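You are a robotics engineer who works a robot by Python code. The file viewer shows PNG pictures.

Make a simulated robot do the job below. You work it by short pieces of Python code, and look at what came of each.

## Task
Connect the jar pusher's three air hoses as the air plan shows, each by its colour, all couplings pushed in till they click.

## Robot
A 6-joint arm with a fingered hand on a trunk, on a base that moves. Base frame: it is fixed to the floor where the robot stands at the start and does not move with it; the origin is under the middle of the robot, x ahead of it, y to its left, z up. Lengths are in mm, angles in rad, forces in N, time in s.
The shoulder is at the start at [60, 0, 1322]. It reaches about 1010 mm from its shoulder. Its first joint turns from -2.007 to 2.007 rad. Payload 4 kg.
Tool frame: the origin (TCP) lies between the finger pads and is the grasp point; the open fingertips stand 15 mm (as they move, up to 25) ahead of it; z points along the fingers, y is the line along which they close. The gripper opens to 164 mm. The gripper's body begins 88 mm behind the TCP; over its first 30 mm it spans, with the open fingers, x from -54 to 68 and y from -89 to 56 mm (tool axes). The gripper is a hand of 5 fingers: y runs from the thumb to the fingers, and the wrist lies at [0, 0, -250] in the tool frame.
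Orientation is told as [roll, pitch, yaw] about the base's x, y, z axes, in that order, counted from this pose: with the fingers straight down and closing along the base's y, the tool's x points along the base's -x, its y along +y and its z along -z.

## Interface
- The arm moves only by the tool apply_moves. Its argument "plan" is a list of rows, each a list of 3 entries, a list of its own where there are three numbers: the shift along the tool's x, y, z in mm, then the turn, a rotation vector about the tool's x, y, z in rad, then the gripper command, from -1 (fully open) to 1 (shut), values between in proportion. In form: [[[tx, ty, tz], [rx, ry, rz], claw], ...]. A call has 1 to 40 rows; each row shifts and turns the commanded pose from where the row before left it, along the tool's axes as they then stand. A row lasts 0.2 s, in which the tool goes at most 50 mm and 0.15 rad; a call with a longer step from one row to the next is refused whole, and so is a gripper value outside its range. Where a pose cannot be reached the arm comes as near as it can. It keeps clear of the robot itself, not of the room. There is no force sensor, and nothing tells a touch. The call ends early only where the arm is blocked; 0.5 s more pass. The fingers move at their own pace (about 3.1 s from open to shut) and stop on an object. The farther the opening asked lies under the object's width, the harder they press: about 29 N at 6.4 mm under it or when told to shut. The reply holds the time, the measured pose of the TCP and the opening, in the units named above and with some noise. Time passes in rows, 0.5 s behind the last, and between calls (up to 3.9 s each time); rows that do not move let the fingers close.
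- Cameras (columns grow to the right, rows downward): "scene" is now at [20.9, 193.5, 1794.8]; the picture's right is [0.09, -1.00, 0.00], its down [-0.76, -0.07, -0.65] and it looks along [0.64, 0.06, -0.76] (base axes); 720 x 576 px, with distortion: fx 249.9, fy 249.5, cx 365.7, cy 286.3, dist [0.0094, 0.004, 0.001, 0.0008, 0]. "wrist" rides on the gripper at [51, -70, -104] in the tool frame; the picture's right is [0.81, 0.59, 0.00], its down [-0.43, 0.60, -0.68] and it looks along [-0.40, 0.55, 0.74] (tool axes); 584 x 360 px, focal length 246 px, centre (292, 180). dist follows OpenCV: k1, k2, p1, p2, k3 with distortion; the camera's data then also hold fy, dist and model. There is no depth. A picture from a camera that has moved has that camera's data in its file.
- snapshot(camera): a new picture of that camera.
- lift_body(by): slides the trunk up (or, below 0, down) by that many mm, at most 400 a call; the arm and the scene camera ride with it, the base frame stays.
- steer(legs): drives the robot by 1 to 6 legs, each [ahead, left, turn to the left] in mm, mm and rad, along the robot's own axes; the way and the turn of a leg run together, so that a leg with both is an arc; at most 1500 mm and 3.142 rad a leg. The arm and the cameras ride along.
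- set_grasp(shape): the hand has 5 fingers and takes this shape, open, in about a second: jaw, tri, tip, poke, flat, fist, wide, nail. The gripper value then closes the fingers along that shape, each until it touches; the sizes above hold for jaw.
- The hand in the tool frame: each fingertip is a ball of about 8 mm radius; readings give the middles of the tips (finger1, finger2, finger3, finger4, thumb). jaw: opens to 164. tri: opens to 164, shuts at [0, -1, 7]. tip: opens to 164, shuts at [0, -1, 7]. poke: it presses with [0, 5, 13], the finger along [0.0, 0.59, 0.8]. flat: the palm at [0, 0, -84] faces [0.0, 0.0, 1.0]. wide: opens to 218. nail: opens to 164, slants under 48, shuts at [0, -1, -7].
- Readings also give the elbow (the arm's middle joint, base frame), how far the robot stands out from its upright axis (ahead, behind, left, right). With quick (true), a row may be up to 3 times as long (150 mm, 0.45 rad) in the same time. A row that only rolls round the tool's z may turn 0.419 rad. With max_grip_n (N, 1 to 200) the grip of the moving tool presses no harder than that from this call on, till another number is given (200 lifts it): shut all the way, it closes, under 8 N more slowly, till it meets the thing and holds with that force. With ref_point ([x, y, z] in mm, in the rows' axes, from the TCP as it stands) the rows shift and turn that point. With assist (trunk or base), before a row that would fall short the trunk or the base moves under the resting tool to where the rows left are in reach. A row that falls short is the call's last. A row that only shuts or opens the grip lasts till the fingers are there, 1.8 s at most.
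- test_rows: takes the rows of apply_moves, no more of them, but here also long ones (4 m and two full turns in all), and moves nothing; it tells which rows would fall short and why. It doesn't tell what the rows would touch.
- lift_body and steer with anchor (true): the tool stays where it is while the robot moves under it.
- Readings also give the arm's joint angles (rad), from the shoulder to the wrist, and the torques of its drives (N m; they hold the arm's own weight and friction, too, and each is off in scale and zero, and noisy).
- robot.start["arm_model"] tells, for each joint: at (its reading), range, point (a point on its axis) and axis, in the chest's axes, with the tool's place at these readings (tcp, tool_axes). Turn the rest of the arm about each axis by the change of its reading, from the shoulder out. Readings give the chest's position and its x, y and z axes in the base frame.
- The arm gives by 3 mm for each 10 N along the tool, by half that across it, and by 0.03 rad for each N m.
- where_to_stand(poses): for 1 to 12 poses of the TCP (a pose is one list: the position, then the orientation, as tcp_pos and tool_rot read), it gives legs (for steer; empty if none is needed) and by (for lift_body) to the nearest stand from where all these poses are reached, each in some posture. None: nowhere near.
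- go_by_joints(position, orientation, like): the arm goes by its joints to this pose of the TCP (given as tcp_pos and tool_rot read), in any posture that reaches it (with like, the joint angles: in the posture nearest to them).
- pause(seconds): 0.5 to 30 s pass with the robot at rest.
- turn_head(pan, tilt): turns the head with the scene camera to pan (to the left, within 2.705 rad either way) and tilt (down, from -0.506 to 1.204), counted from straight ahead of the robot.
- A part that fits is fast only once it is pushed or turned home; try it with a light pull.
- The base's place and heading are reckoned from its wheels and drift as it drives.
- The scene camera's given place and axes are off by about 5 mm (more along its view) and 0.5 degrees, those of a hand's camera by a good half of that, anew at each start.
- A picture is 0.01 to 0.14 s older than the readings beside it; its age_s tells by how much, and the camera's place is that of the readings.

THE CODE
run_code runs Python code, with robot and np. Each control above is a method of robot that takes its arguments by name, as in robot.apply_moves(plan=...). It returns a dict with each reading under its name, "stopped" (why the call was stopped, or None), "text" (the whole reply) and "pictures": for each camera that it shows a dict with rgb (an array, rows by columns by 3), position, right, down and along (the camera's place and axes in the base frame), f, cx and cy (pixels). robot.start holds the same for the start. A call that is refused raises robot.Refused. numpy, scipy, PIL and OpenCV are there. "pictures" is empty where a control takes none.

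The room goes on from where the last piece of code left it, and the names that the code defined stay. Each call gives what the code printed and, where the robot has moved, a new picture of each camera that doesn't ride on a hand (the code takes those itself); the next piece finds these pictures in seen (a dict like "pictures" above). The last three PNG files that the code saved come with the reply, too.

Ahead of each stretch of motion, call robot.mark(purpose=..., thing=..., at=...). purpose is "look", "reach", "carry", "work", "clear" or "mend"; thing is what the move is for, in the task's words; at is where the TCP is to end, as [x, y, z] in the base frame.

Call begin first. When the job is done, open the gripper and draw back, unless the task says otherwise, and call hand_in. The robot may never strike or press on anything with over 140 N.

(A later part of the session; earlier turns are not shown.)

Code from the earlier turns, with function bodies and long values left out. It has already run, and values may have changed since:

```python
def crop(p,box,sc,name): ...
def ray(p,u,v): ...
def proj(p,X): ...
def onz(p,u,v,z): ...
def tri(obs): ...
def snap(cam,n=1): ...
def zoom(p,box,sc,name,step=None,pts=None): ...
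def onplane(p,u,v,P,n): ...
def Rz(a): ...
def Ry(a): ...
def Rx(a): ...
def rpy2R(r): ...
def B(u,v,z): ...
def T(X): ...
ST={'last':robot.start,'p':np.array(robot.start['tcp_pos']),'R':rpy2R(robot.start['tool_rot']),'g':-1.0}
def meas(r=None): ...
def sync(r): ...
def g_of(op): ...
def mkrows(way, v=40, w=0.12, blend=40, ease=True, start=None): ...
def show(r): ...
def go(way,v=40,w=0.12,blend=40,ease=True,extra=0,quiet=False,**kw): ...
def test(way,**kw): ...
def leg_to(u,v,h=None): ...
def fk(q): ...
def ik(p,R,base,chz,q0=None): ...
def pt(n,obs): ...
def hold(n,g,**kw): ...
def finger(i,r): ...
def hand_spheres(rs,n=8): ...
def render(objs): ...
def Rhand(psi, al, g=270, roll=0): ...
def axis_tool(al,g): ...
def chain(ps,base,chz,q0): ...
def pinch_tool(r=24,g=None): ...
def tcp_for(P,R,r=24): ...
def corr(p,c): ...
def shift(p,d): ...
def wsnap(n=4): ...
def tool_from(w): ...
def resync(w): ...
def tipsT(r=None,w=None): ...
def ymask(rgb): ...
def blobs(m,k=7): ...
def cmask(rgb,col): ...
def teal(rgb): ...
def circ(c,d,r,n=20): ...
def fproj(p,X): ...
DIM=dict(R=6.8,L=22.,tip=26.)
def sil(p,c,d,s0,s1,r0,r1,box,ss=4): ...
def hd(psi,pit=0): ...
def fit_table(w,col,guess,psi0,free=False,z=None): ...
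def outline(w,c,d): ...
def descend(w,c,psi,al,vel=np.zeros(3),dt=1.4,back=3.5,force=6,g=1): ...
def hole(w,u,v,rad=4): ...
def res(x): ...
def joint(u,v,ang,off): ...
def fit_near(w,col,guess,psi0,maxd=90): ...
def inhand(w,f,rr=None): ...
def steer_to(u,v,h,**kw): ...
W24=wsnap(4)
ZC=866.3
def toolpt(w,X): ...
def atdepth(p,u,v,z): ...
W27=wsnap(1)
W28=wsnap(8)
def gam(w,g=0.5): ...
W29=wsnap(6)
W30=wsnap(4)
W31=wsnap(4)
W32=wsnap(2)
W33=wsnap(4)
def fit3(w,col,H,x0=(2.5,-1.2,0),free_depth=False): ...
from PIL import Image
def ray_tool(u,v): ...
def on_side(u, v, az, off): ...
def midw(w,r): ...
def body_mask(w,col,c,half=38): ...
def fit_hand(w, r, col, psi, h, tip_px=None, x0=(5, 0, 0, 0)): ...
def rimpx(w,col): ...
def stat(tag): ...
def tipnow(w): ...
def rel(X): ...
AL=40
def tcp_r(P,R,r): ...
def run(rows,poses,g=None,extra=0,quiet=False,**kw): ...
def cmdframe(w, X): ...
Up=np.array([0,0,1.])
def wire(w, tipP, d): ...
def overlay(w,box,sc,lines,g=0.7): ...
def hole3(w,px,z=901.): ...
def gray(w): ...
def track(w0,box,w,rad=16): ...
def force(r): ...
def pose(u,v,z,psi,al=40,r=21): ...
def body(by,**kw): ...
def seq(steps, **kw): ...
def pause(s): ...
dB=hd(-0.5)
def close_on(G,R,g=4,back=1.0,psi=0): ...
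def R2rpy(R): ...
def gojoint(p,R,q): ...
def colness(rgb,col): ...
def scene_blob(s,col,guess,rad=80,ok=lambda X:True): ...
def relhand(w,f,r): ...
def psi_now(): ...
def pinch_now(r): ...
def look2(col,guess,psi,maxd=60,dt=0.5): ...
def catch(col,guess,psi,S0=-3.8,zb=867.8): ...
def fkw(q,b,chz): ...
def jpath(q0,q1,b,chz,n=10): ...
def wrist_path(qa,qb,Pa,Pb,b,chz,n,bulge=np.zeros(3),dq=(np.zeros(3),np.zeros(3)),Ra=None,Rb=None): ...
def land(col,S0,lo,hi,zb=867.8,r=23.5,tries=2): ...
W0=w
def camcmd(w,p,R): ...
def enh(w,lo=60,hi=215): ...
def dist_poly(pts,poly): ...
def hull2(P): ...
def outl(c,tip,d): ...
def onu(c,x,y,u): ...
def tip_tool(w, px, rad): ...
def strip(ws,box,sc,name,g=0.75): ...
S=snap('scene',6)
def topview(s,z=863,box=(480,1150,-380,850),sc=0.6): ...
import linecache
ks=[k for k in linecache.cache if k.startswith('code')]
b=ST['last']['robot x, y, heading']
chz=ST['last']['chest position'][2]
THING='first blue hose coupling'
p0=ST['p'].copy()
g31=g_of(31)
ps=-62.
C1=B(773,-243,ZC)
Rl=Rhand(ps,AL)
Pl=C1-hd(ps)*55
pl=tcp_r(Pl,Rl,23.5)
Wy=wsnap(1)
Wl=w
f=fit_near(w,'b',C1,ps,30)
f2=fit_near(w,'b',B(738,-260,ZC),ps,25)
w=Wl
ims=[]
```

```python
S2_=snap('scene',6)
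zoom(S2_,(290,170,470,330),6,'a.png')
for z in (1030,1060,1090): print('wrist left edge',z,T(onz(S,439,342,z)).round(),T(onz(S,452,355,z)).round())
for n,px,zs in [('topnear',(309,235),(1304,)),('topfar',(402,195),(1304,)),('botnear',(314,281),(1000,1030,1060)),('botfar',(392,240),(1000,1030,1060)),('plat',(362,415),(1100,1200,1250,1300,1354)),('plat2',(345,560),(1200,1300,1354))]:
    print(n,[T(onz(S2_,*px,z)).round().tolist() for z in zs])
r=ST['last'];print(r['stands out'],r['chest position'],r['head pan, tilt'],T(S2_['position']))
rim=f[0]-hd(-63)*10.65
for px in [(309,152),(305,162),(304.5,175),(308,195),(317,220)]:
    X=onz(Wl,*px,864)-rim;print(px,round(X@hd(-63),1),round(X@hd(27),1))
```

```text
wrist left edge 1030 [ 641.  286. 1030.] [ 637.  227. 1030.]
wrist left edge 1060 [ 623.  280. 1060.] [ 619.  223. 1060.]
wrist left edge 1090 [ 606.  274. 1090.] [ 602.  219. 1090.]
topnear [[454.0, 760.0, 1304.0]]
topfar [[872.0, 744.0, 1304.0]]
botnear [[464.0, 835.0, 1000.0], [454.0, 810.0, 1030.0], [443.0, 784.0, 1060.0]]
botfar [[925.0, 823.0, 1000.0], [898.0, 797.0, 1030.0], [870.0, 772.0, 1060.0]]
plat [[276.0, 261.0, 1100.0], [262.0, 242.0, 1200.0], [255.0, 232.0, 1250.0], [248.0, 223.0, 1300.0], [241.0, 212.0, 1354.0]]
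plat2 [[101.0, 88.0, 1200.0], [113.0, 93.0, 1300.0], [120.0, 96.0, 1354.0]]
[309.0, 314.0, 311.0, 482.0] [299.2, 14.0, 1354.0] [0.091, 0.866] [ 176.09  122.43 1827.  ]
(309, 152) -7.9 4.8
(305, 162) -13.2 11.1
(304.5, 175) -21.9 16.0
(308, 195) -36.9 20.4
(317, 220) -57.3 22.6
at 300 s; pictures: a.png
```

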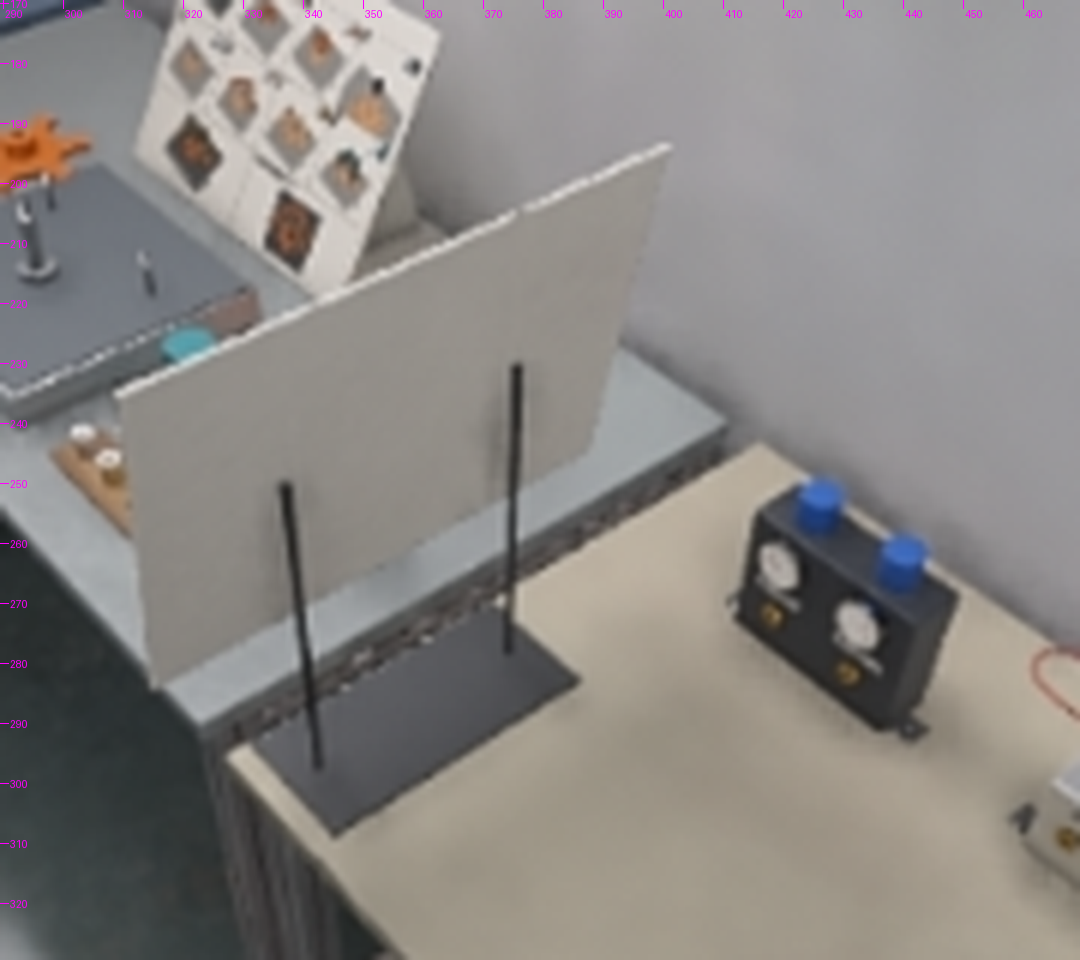

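```python
ps=-63.;CL=[]
R=Rhand(ps,AL);G=cmdframe(Wl,f[0])-hd(ps)*(DIM['L']/2+1.6);G[2]=867.6;print(T(G))
robot.mark(purpose='reach',thing=THING,at=tcp_r(G,R,23.5).tolist())
go([(tcp_r(G+Up*14-hd(ps)*2,R,23.5),R,None),(tcp_r(G,R,23.5),R,None)],v=14,w=0.13,blend=6,quiet=True)
f=land('b',-2.3,-3.1,-1.3)
held=False
if f is not None:
    ps=psi_now();p0=ST['p'].copy();g=g_of(8)
    robot.mark(purpose='carry',thing='first blue hose coupling to the regulator port 2 BAR',at=B(880,637,916).tolist())
    seq([(p0-hd(ps)*0.3-Up*0.3,None,g),(p0-hd(ps)*4.5-Up*1.5,None,g),(p0-hd(ps)*7-Up*1.5,None,g),(p0-hd(ps)*10+Up*3,None,g),(p0-hd(ps-4)*17+Up*13,None,g),(p0-hd(ps-7)*25+Up*23,None,g),(p0-hd(ps-8)*29+Up*28,None,g)],max_grip_n=30)
    w=wsnap(1);CL.append(w);ft=np.array(ST['last']['fingertips']);print(ft.round(1).tolist());held=ft[1,0]-ft[2,0]>17
print(held)
strip(CL,(240,60,370,225),min(5,1500//(130*len(CL))),'a.png')
```

```text
[ 755.11 -219.72  867.6 ]
landed s -6.7 left 3.1 z 867.9 yaw 6.7 cost 33
landed s -4.4 left 2.2 z 870.3 yaw -0.3 cost 30
landed s -2.5 left 0.4 z 869.2 yaw -3.0 cost 27
t 307.1 stopped None | tcp(T) [ 755.85 -203.83  914.  ] rpy [-0.702, 0.002, 0.721] open 8.0 | err [-0.45  0.55  0.82] [-0.004, -0.001, 0.005]
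  q [1.051, 1.0, 0.0, 2.192, -2.454, 0.74, 0.051] tau [-0.14, -19.32, 0.14, -2.51, 0.16, 0.9, -0.16] base [299.6, 10.1, 0.926] chest z 1353.4
[[12.1, -4.4, 6.8], [7.9, 9.9, 6.7], [-8.1, 10.5, 6.7], [-11.8, -3.7, 6.8], [-0.7, -14.6, 7.4]]
False
at 307 s; pictures: scene, a.png
```

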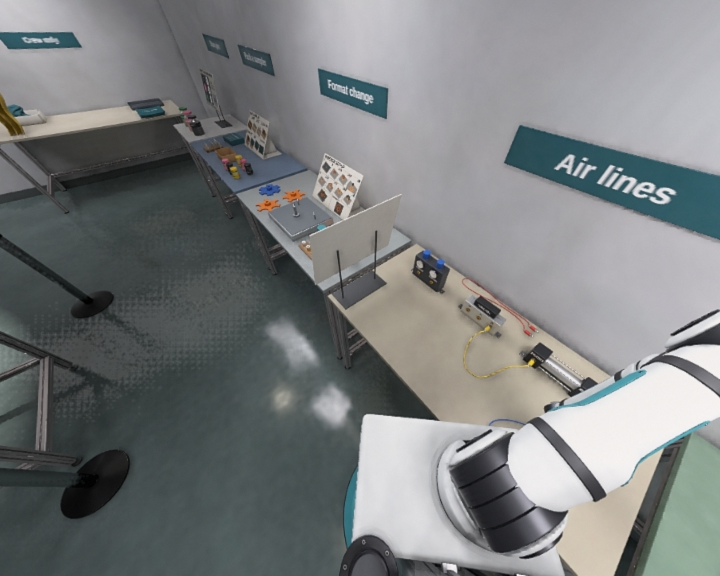

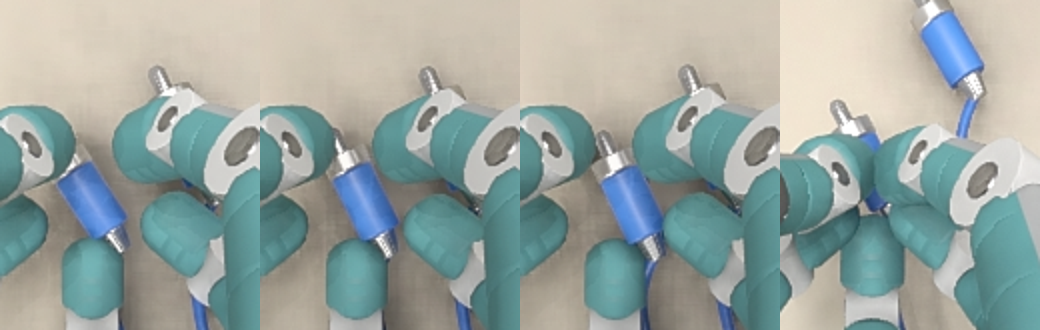

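```python
w=wsnap(2);Wm=w
zoom(gam(w,0.8),(200,30,400,230),5,'a.png')
strip([CL[2],CL[3],w],(250,100,330,200),6,'b.png')
```

```text
at 307 s; pictures: a.png, b.png
```

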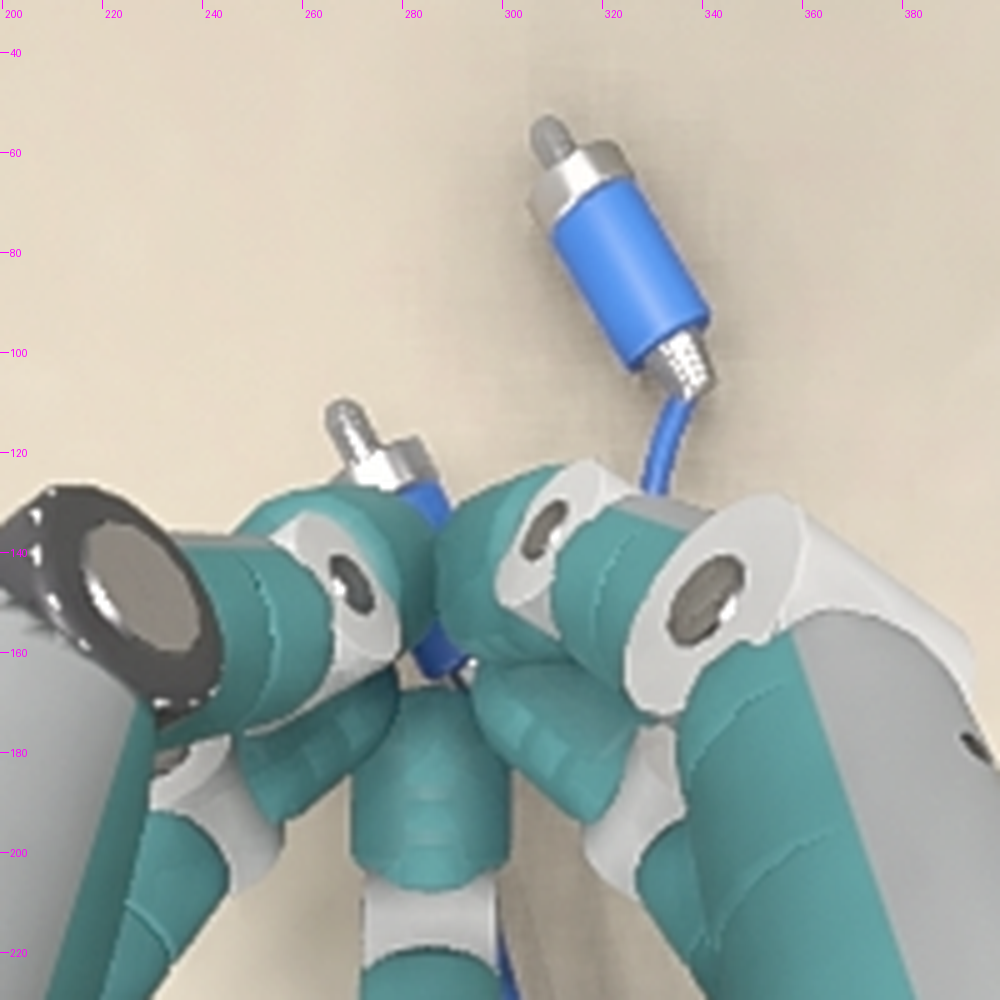

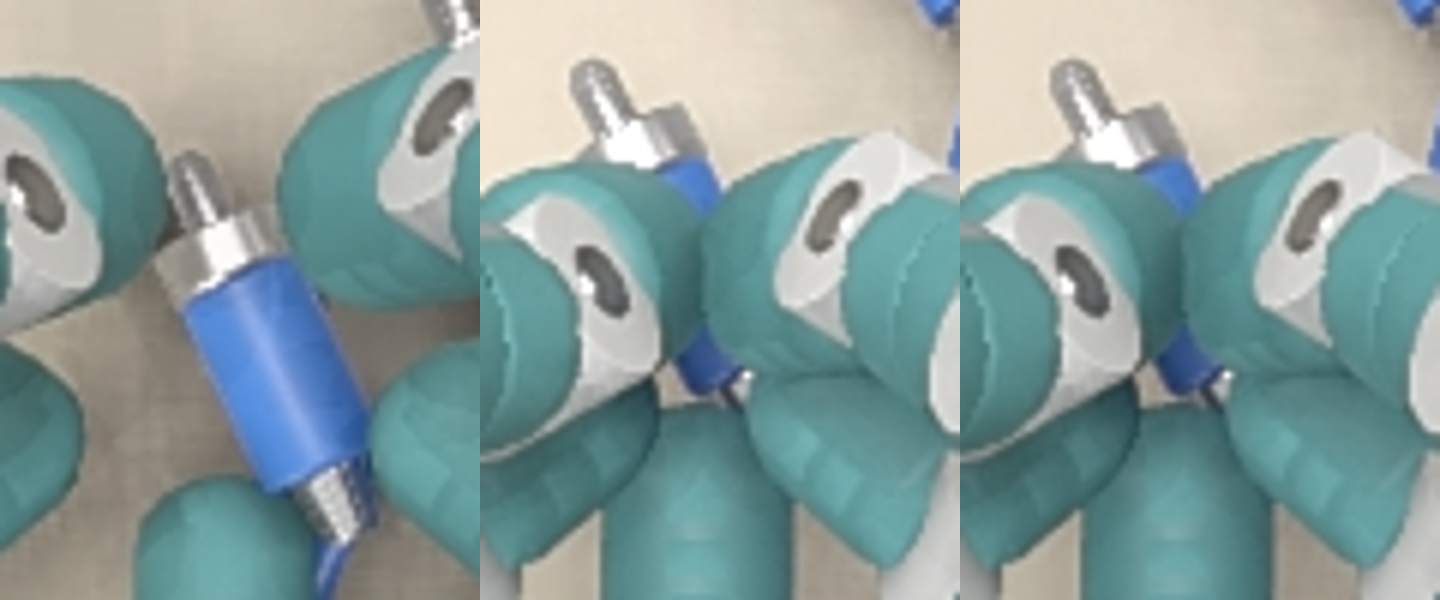

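```python
pts={'look':(Wl,(289.3,97.8),(334,68.3)),'L0':(CL[0],None,(318.5,96.5)),'L2':(CL[2],(282.3,128.8),(323.7,96.3)),'now':(Wm,(268.7,113.2),(309.5,56.3))}
for n,(w_,a,b_) in pts.items():
    A=None if a is None else T(onz(w_,*a,ZC));B_=T(onz(w_,*b_,ZC));print(n,A,B_.round(1),None if a is None else (A-B_).round(1))
for w_ in CL[:3]+[Wm]:
    ff=fit_table(w_,'b',B(763,-231,ZC),-60);print(T(ff[0]).round(1),round(ff[1],1),ff[2],'tool',T(tool_from(w_)[0]).round(1))
ff=fit_table(Wm,'b',B(730,-247,ZC),-62,free=True);print('b2 free',T(ff[0]),ff[1:])
ff=fit_table(CL[2],'b',B(763,-231,ZC),-60,free=True);print('b1 free',T(ff[0]),ff[1:])
strip(CL[:3],(265,115,345,215),6,'a.png')
```

```text
look [ 773.36 -251.52  866.3 ] [ 740.1 -268.5  866.3] [33.2 17.   0. ]
L0 None [ 746.4 -267.4  866.3] None
L2 [ 780.17 -252.82  866.3 ] [ 755.8 -272.7  866.3] [24.4 19.9  0. ]
now [ 795.18 -238.1   866.3 ] [ 766.9 -277.4  866.3] [28.3 39.3  0. ]
[ 767.4 -230.3  866.3] -56.5 33.4 tool [ 759.9 -226.6  885.4]
[ 769.8 -230.6  866.3] -56.6 29.6 tool [ 765.3 -227.7  887.9]
[ 768.6 -232.9  866.3] -59.8 26.8 tool [ 767.2 -230.2  886.7]
[ 753.  -258.1  866.3] -53.5 35.2 tool [ 757.1 -203.7  914.5]
b2 free [ 753.02 -258.21  866.3 ] (np.float64(-53.45039798275356), np.float64(16.2), array([ 6.25, 21.52]))
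b1 free [ 768.69 -232.86  866.3 ] (np.float64(-58.91048144453174), np.float64(17.5), array([ 6.32, 21.38]))
at 307 s; pictures: a.png
```

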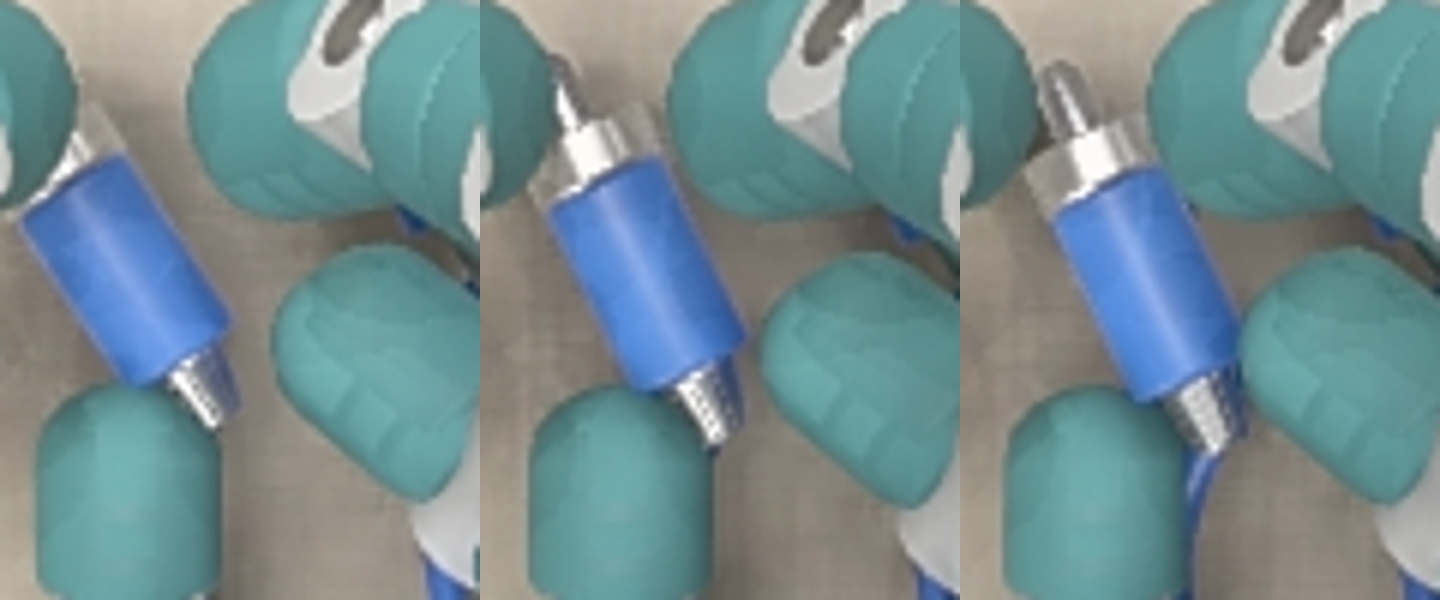

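```python
tipc=onz(Wm,268.7,113.2,ZC);rimc=onz(Wm,291.5,160.5,ZC);v_=T(tipc-rimc);ps=float(np.degrees(np.arctan2(v_[1],v_[0])));print(ps,np.linalg.norm(v_))
C1=tipc-hd(ps)*23.3;r34=25.
R=Rhand(ps,AL);G=cmdframe(Wm,C1)-hd(ps)*(DIM['L']/2+1.5);G[2]=867.0;print(T(G),T(pinch_now(13)))
robot.mark(purpose='mend',thing=THING,at=tcp_r(G,R,r34).tolist())
rows,poses=mkrows([(tcp_r(G+Up*16-hd(ps)*1,R,r34),R,None)],v=12,w=0.1)
run(rows,poses,g=g_of(34))
w=wsnap(3);Wh1=w;f=fit_table(w,'b',C1,ps);print(T(f[0]),f[1:],relhand(w,f,r34))
Image.fromarray(overlay(w,(240,90,360,220),7,wire(w,f[0]+hd(f[1])*25.8,hd(f[1])))).save('a.png')
```

```text
-56.852229284001474 39.797839672539084
[ 774.95 -209.07  867.  ] [ 754.33 -201.41  901.06]
t 308.5 stopped None | tcp(T) [ 781.12 -217.81  899.7 ] rpy [-0.7, 0.001, 0.71] open 33.2 | err [ 0.7  -0.37 -1.66] [-0.002, -0.0, -0.002]
  q [1.066, 1.044, 0.0, 2.094, -2.419, 0.7, -0.003] tau [-0.24, -20.33, 0.29, -2.61, -0.04, 0.88, -0.04] base [299.7, 10.1, 0.926] chest z 1353.5
[ 759.74 -224.5   866.3 ] (np.float64(-58.71104083676116), np.float64(61.7), array([], dtype=float64)) (4.536175993023622, -21.54535445160566, 882.8486845942625)
at 309 s; pictures: scene, a.png
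```

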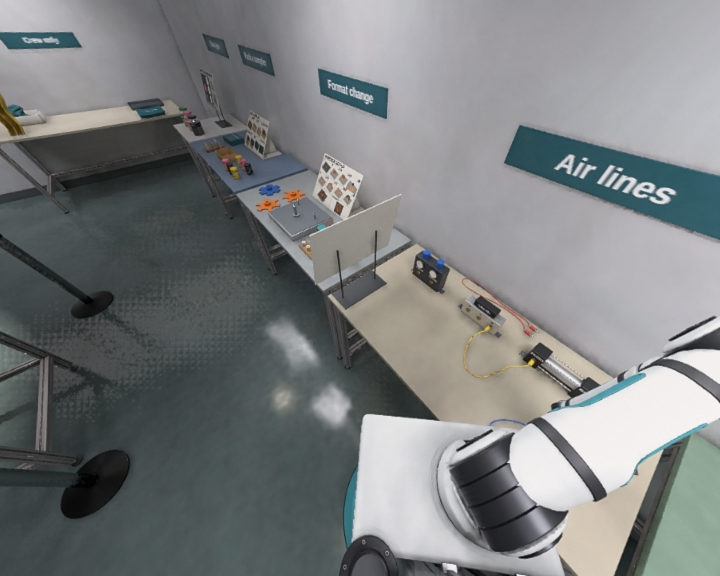

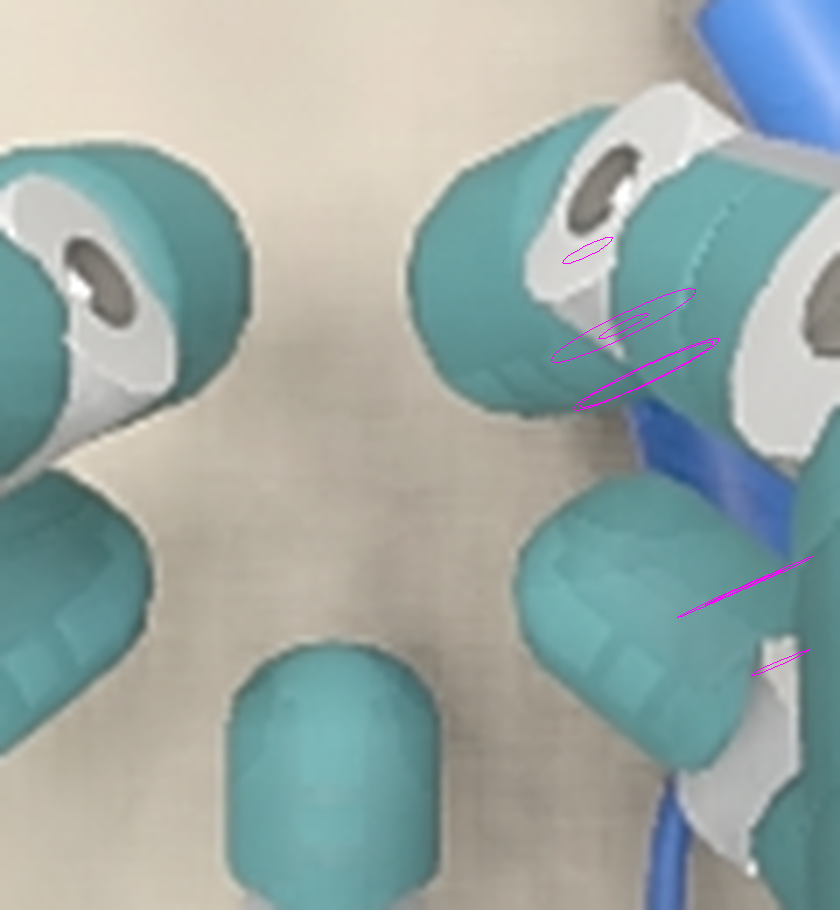

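```python
ps=-58.7;R=Rhand(ps,AL);G=cmdframe(Wh1,f[0])-hd(ps)*(DIM['L']/2+1.5);G[2]=867.0;print(T(G))
robot.mark(purpose='mend',thing=THING,at=tcp_r(G,R,r34).tolist())
go([(ST['p']+Up*3-hd(ps+90)*8,None,None),(tcp_r(G+Up*17-hd(ps)*4,R,r34),R,None)],v=12,w=0.1,blend=4)
w=wsnap(3);Wh2=w;f=fit_table(w,'b',G+hd(ps)*12,ps);print(T(f[0]),f[1:],relhand(w,f,r34))
Image.fromarray(overlay(w,(240,70,390,260),5,wire(w,f[0]+hd(f[1])*25.8,hd(f[1])))).save('a.png')
zoom(gam(w,0.8),(200,40,440,340),3.5,'b.png')
```

```text
[ 752.84 -214.33  867.  ]
t 309.8 stopped None | tcp(T) [ 758.92 -218.57  901.9 ] rpy [-0.699, 0.0, 0.682] open 32.9 | err [ 2.44  1.74 -0.46] [-0.001, -0.001, 0.003]
  q [1.08, 1.037, 0.0, 2.142, -2.433, 0.726, 0.037] tau [-0.62, -20.2, 0.46, -2.31, 0.2, 0.83, -0.16] base [299.7, 10.0, 0.926] chest z 1353.5
[ 755.44 -224.47  866.3 ] (np.float64(-68.51857505896109), np.float64(15.5), array([], dtype=float64)) (-2.8409820970241815, -2.394043537945025, 883.3645285562922)
at 310 s; pictures: scene, a.png, b.png
```

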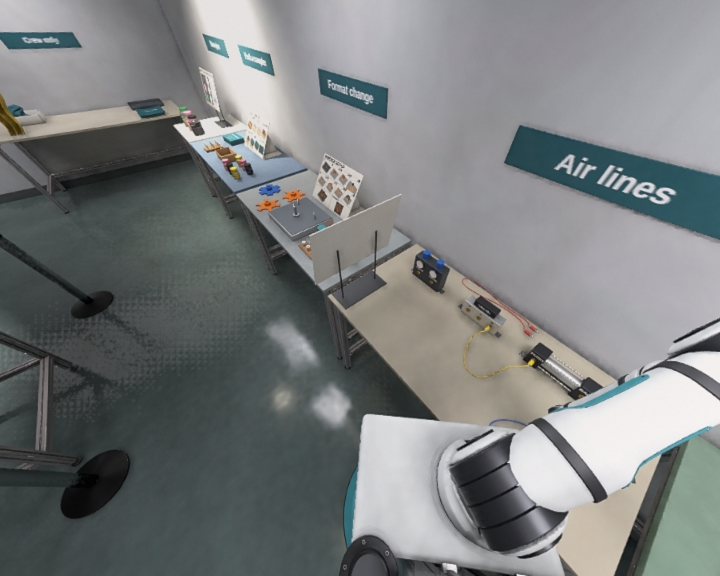

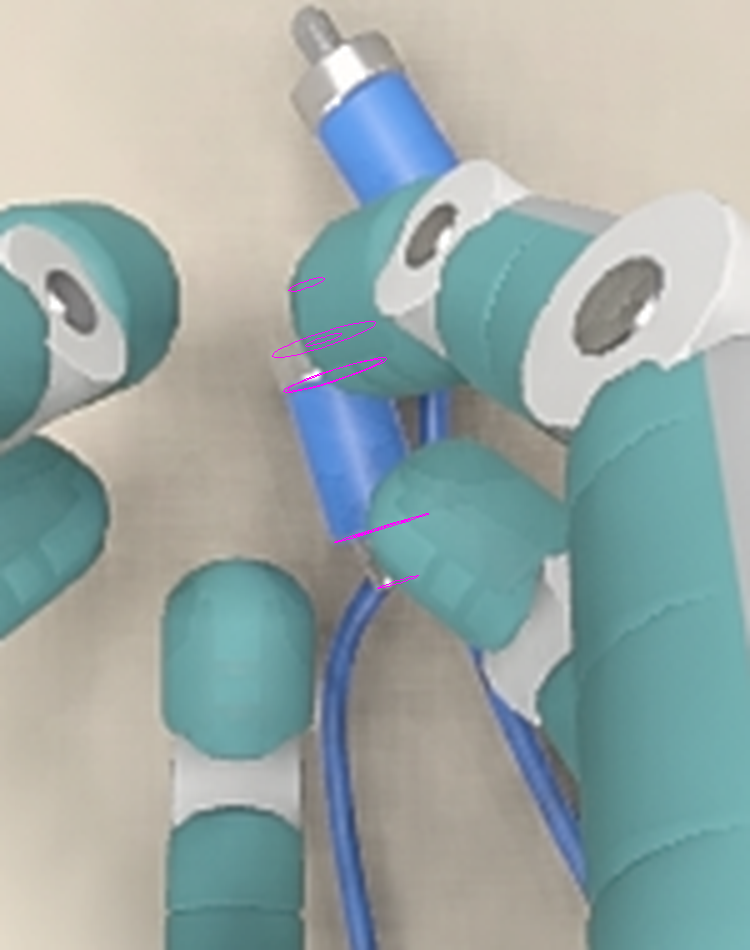

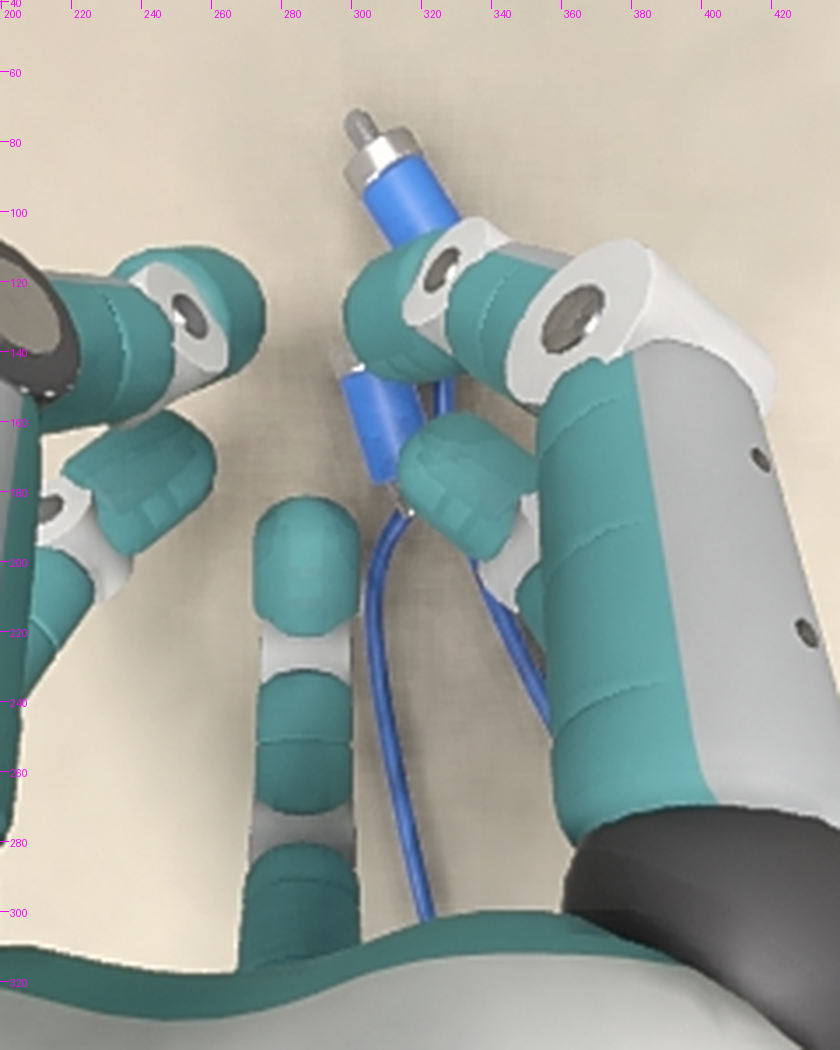

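```python
ps=f[1];rim=f[0]-hd(ps)*10.65
def rel(px,z=863): X=onz(Wh2,*px,z)-rim;return round(X@hd(ps),1),round(X@hd(ps+90),1)
print('b1 hose',[rel(p,z) for p,z in [((315.5,187),866),((309,196),865),((306.5,210),864),((307,228),863),((311,250),862.3)]])
print('b2 hose',[rel(p) for p in [(326.5,149),(326,157),(335.5,201),(343,217),(354,243)]])
print('b2 tip',rel((302.5,74.5),ZC),'b2 body',rel((316,97),ZC))
```

```text
b1 hose [(np.float64(-7.6), np.float64(2.7)), (np.float64(-12.5), np.float64(9.5)), (np.float64(-21.7), np.float64(14.7)), (np.float64(-34.4), np.float64(18.8)), (np.float64(-50.8), np.float64(21.2))]
b2 hose [(np.float64(14.5), np.float64(-11.3)), (np.float64(9.5), np.float64(-9.4)), (np.float64(-20.5), np.float64(-6.8)), (np.float64(-32.1), np.float64(-8.5)), (np.float64(-50.8), np.float64(-10.5))]
b2 tip (np.float64(64.8), np.float64(-11.4)) b2 body (np.float64(47.9), np.float64(-15.5))
at 310 s; pictures: none, as the robot has not moved
```

```python
CL=[];R=Rhand(ps,AL);rim=cmdframe(Wh2,f[0])-hd(ps)*10.65
def at(s_,l_,z): X=rim+hd(ps)*s_+hd(ps+90)*l_;X[2]=z;return X
robot.mark(purpose='reach',thing=THING,at=tcp_r(at(-1.5,0,867),R,25).tolist())
g38,g34=g_of(38),g_of(34)
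st=[(at(-12,10,884),27,Rhand((ps-58.7)/2,AL),g38),(at(-22,18,882),27,R,g38),(at(-25,20,875),27,R,g38),(at(-24,20,870),27,R,g38),(at(-20,15,869.3),27,R,g38),(at(-15,9,869.3),27,R,g38),(at(-8,3,869.3),27,R,g38),(at(-3,0.5,869.3),27,R,g38),(at(-1.5,0,867.2),25,R,g34)]
seq([(tcp_r(P,R_,r_),R_,g) for P,r_,R_,g in st],max_grip_n=30)
w=wsnap(2);CL.append(w);f=fit_table(w,'b',at(10,0,ZC),ps);s,l,z=relhand(w,f,25);dy=f[1]-psi_now();print('s %.1f l %.1f z %.1f yaw %.1f cost %.0f'%(s,l,z,dy,f[2]))
def close_lift(ps,lift=True):
    p0=ST['p'].copy();g=g_of(8)
    st=[(p0-hd(ps)*2.5-Up*2.5,None,g),(p0-hd(ps)*6-Up*3,None,g),(p0-hd(ps)*8.5-Up*1.5,None,g),(p0-hd(ps)*11+Up*3,None,g),(p0-hd(ps)*17+Up*13,None,g),(p0-hd(ps)*24+Up*23,None,g),(p0-hd(ps)*28+Up*28,None,g)]
    seq(st,max_grip_n=30);w=wsnap(1);CL.append(w);print(np.round(ST['last']['fingertips'],1).tolist());return w
if -4.5<s<0.5 and abs(l)<2.6 and abs(dy)<9 and f[2]<90:
    robot.mark(purpose='carry',thing='first blue hose coupling to the regulator port 2 BAR',at=B(880,637,916).tolist())
    close_lift(psi_now())
strip(CL,(240,60,370,225),5,'a.png')
```

```text
t 312.1 stopped None | tcp(T) [ 753.23 -221.84  885.5 ] rpy [-0.695, 0.003, 0.511] open 34.1 | err [ 0.24  1.43 -0.06] [0.001, 0.004, 0.003]
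  q [1.042, 1.089, 0.0, 2.065, -2.208, 0.703, 0.012] tau [-0.54, -20.21, 0.27, -2.38, 0.19, 0.61, -0.11] base [299.6, 10.1, 0.926] chest z 1353.5
s -9.9 l -3.3 z 868.7 yaw 1.2 cost 52
at 312 s; pictures: scene, a.png
```

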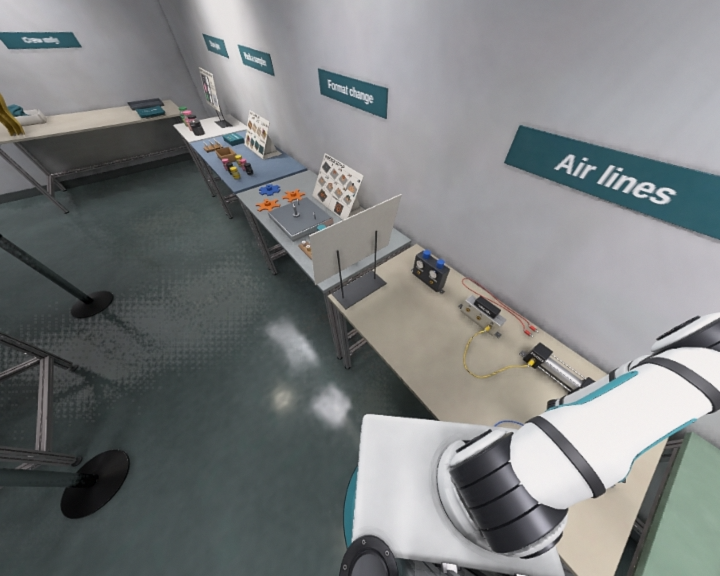

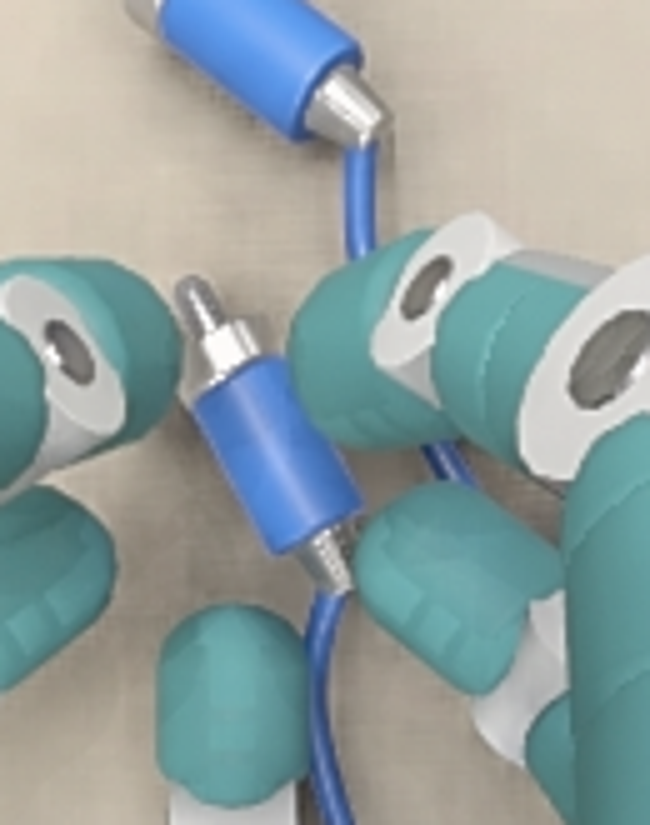

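```python
CL=[]
def settle(col,r=25,S0=-2.0,tries=2):
    for it in range(tries+1):
        w=wsnap(1);CL.append(w);g_=pinch_now(r)+hd(psi_now())*15;g_[2]=ZC
        f=fit_table(w,col,g_,psi_now());s,l,z=relhand(w,f,r);dy=f[1]-psi_now();print('s %.1f left %.1f z %.1f yaw %.1f cost %.0f'%(s,l,z,dy,f[2]))
        if f[2]>90 or abs(l)>14 or abs(s)>25: return None
        if -4.5<s<0.3 and abs(l)<2.3 and abs(dy)<9: return f
        if it==tries: return None
        R=Rhand(f[1],AL);P0=pinch_now(r);G=P0+hd(f[1])*(S0-s)+hd(f[1]+90)*l;lift=2.5 if abs(l)<4.5 else 10
        go([(tcp_r(P0+Up*lift,ST['R'],r),None,None),(tcp_r(G+Up*lift,R,r),R,None),(tcp_r(G,R,r),R,None)],v=10,w=0.13,blend=1.5,ease=False,quiet=True)
f=settle('b')
if f is not None:
    robot.mark(purpose='carry',thing='first blue hose coupling to the regulator port 2 BAR',at=B(880,637,916).tolist())
    close_lift(psi_now())
strip(CL,(240,60,370,225),min(5,1500//(130*len(CL))),'a.png')
```

```text
s -9.9 left -3.1 z 868.7 yaw 0.7 cost 53
s -4.8 left -0.4 z 869.6 yaw 2.2 cost 37
s -0.9 left -0.3 z 868.5 yaw 0.4 cost 27
t 315.8 stopped None | tcp(T) [ 742.22 -208.37  913.8 ] rpy [-0.699, 0.001, 0.555] open 10.6 | err [-0.59  0.46  0.24] [-0.001, 0.0, -0.004]
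  q [1.021, 1.002, 0.0, 2.173, -2.253, 0.719, 0.044] tau [-0.26, -19.25, 0.28, -2.42, 0.17, 0.93, -0.16] base [299.7, 10.1, 0.926] chest z 1353.3
[[8.9, -2.8, 4.8], [9.3, 10.1, 6.4], [-8.6, 9.9, 6.4], [-8.9, -2.3, 4.9], [-0.2, -12.0, 6.0]]
at 316 s; pictures: scene, a.png
```

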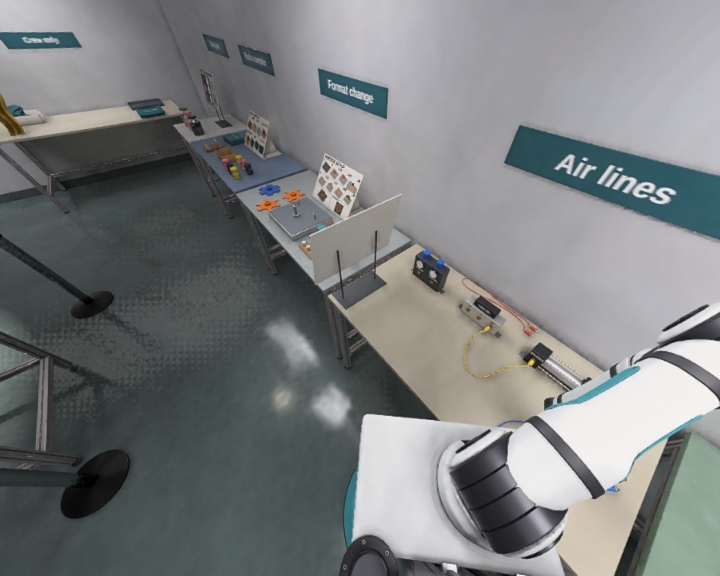

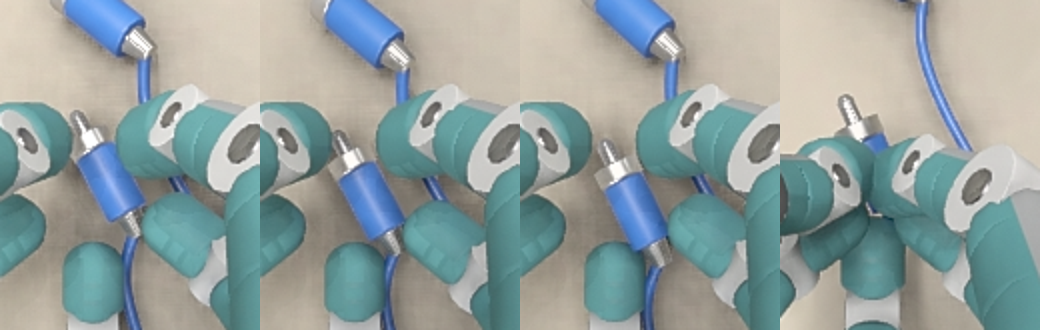

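```python
w=wsnap(4);Wi=w
zoom(gam(w,0.85),(255,98,315,178),13,'a.png',step=2)
strip([CL[-1],w],(250,100,330,200),6,'b.png')
```

```text
at 318 s; pictures: a.png, b.png
```

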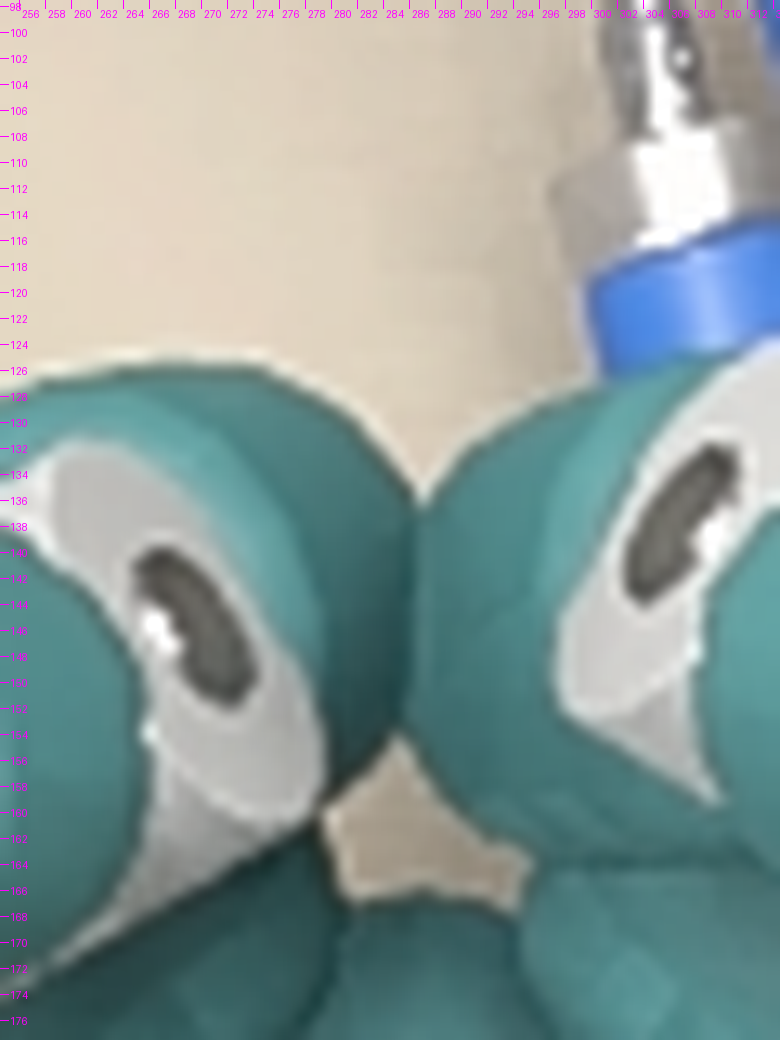

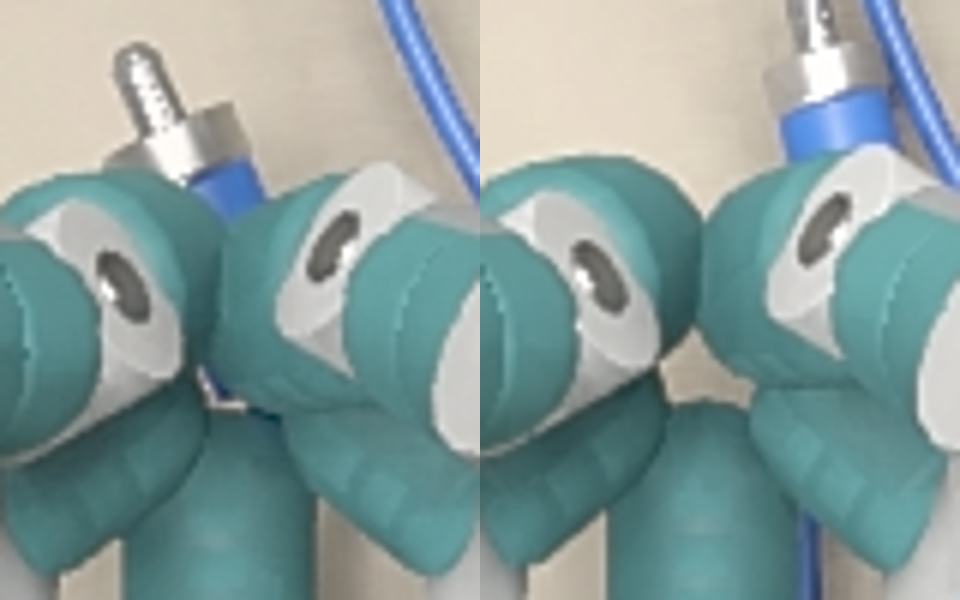

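```python
def tray(w,px):
    o,d=ray(w,*px);p,R=tool_from(w);return R.T@(o-p),R.T@d/np.linalg.norm(d)
FW=np.array([0,-np.cos(np.radians(40)),np.sin(np.radians(40))]);UW=np.array([0,-np.sin(np.radians(40)),-np.cos(np.radians(40))])
def shl(X,P): v=X-P;return np.round([v@FW,v@UW,-v[0]],1)
def online(w,px,x0):
    o,d=tray(w,px);return o+d*(x0-o[0])/d[0]
P1=np.array([-0.1,10.2,6.7])
for x0 in (-2,0,2): print('try1 rim',x0,shl(online(Wm,(291.5,160.5),x0),P1),'tip',shl(online(Wm,(268.7,113.2),x0),P1))
r=pause(0.5);print(np.round(r['fingertips'],1).tolist())
ims=[np.array(Image.fromarray(gam(x_,0.7)).crop((255,100,315,190)).resize((60*8,90*8),Image.BICUBIC)) for x_ in (W0,Wm,CL[-1])]
Image.fromarray(np.hstack(ims)).save('a.png')
zoom(gam(Wi,0.8),(200,20,420,300),3.5,'b.png')
```

```text
try1 rim -2 [ 9.4 -7.9  1.9] tip [42.8 -8.9  1.9]
try1 rim 0 [ 8.7 -2.7 -0.1] tip [40.9 -3.7 -0.1]
try1 rim 2 [ 8.   2.4 -2.1] tip [38.9  1.5 -2.1]
t 318.2 stopped None | tcp(T) [ 742.3  -208.58  913.7 ] rpy [-0.699, 0.001, 0.555] open 7.4 | err [-0.52  0.25  0.14] [-0.001, 0.0, -0.004]
  q [1.021, 1.004, 0.0, 2.173, -2.253, 0.719, 0.042] tau [-0.19, -19.69, 0.52, -2.25, 0.11, 0.9, -0.1] base [299.7, 10.1, 0.926] chest z 1353.3
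[[11.3, -3.1, 7.3], [8.0, 11.0, 6.8], [-7.9, 9.6, 7.2], [-10.6, -4.0, 5.2], [0.4, -13.2, 6.8]]
at 318 s; pictures: scene, a.png, b.png
```

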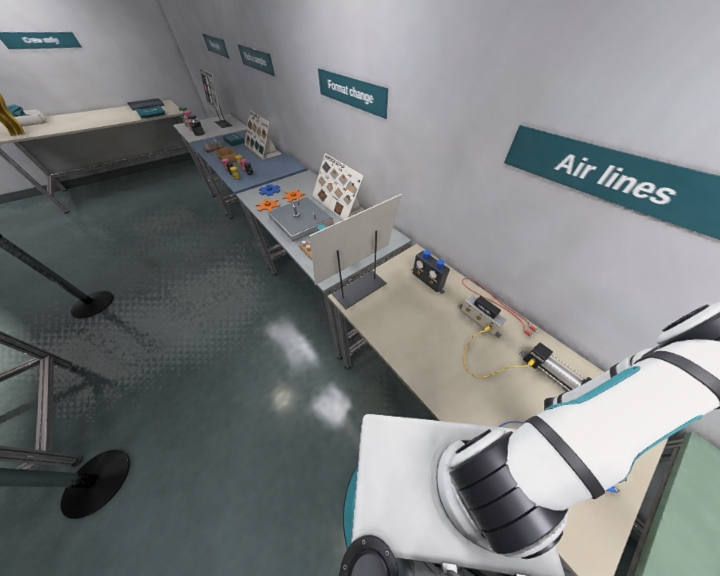

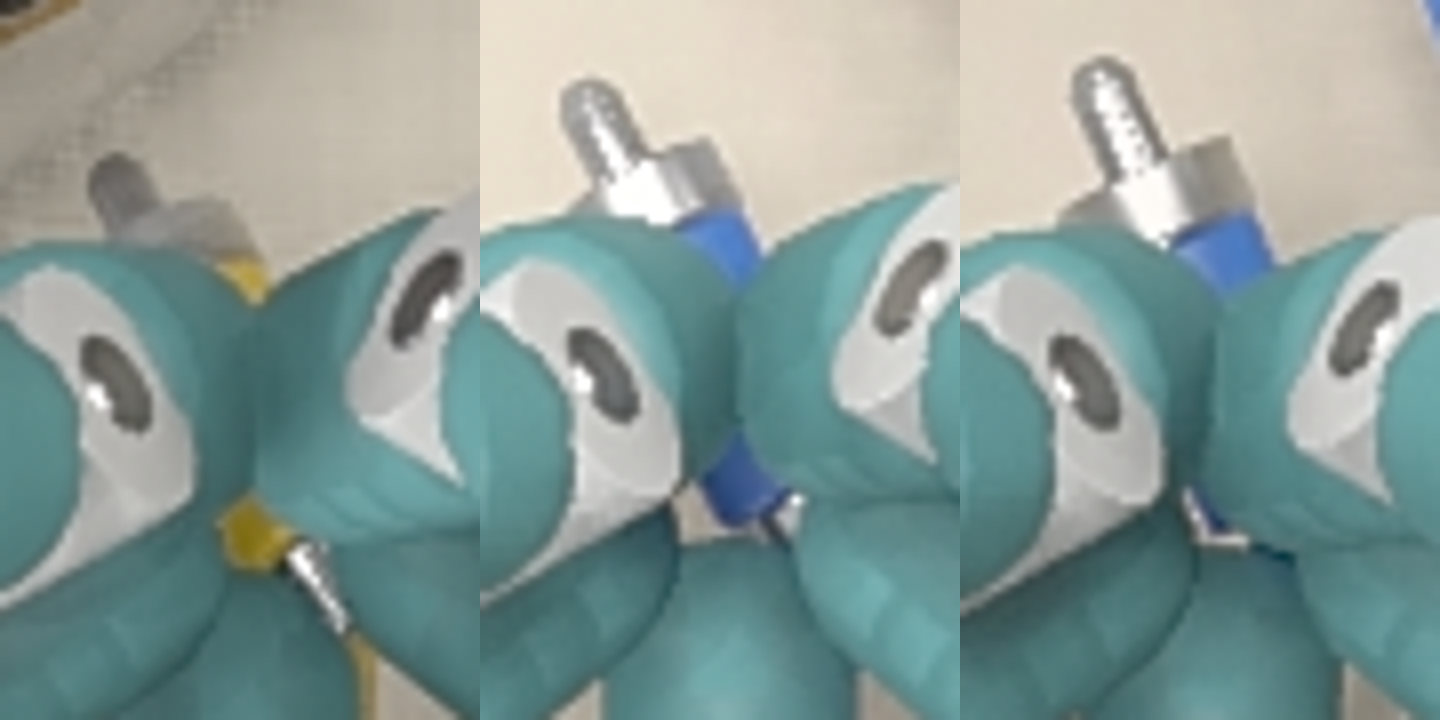

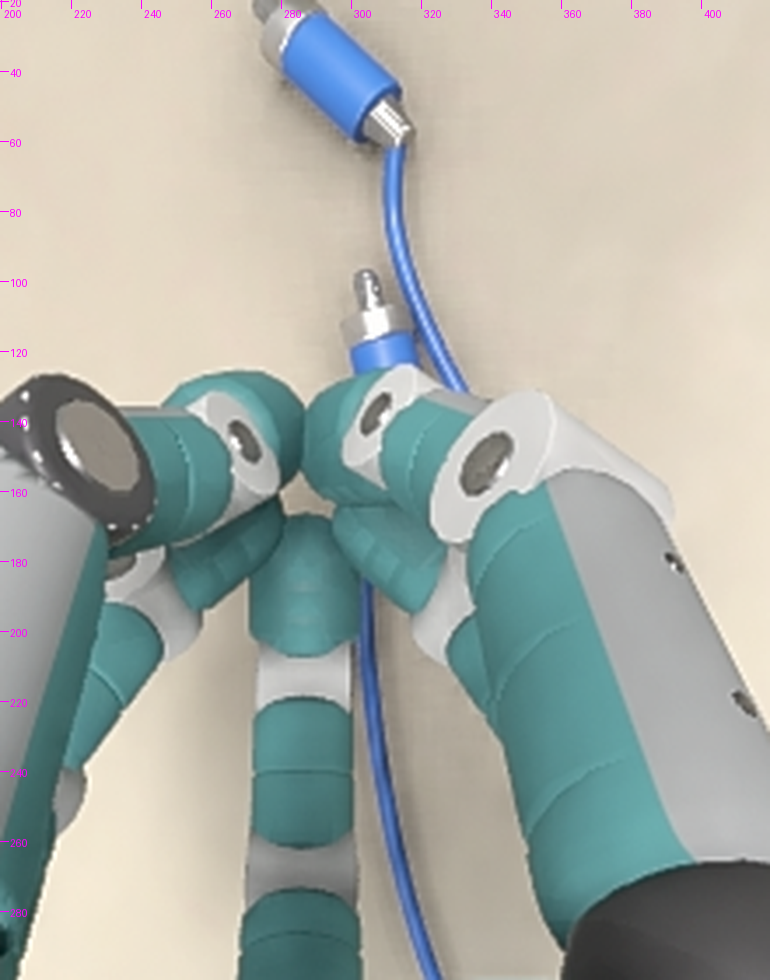

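```python
L=[W24,W27,W28,W29,W30,W31,W32,W33]
ims=[np.array(Image.fromarray(gam(x_,0.75)).crop((240,105,335,215)).resize((95*4,110*4),Image.BICUBIC)) for x_ in L]
Image.fromarray(np.vstack([np.hstack(ims[:4]),np.hstack(ims[4:])])).save('a.png')
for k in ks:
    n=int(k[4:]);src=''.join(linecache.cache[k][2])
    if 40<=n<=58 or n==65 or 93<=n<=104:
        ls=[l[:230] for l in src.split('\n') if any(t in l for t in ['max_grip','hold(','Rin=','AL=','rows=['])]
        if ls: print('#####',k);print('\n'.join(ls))
```

```text
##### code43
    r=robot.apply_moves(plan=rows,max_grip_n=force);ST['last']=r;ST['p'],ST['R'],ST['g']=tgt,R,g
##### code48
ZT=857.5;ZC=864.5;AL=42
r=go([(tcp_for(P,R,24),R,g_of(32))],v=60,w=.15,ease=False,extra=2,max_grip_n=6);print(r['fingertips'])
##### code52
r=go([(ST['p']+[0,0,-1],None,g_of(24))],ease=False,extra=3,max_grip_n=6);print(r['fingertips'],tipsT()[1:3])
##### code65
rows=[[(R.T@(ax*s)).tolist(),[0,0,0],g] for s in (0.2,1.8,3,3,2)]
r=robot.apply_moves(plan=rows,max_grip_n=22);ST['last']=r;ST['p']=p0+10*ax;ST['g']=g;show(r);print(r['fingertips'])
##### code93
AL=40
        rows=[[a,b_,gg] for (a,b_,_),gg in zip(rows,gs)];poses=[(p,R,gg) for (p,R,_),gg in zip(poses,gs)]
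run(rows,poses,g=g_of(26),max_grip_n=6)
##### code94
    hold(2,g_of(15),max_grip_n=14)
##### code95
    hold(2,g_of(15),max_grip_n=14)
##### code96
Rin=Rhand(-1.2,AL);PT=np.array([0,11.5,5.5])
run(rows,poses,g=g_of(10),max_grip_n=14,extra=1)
at 318 s; pictures: a.png
```

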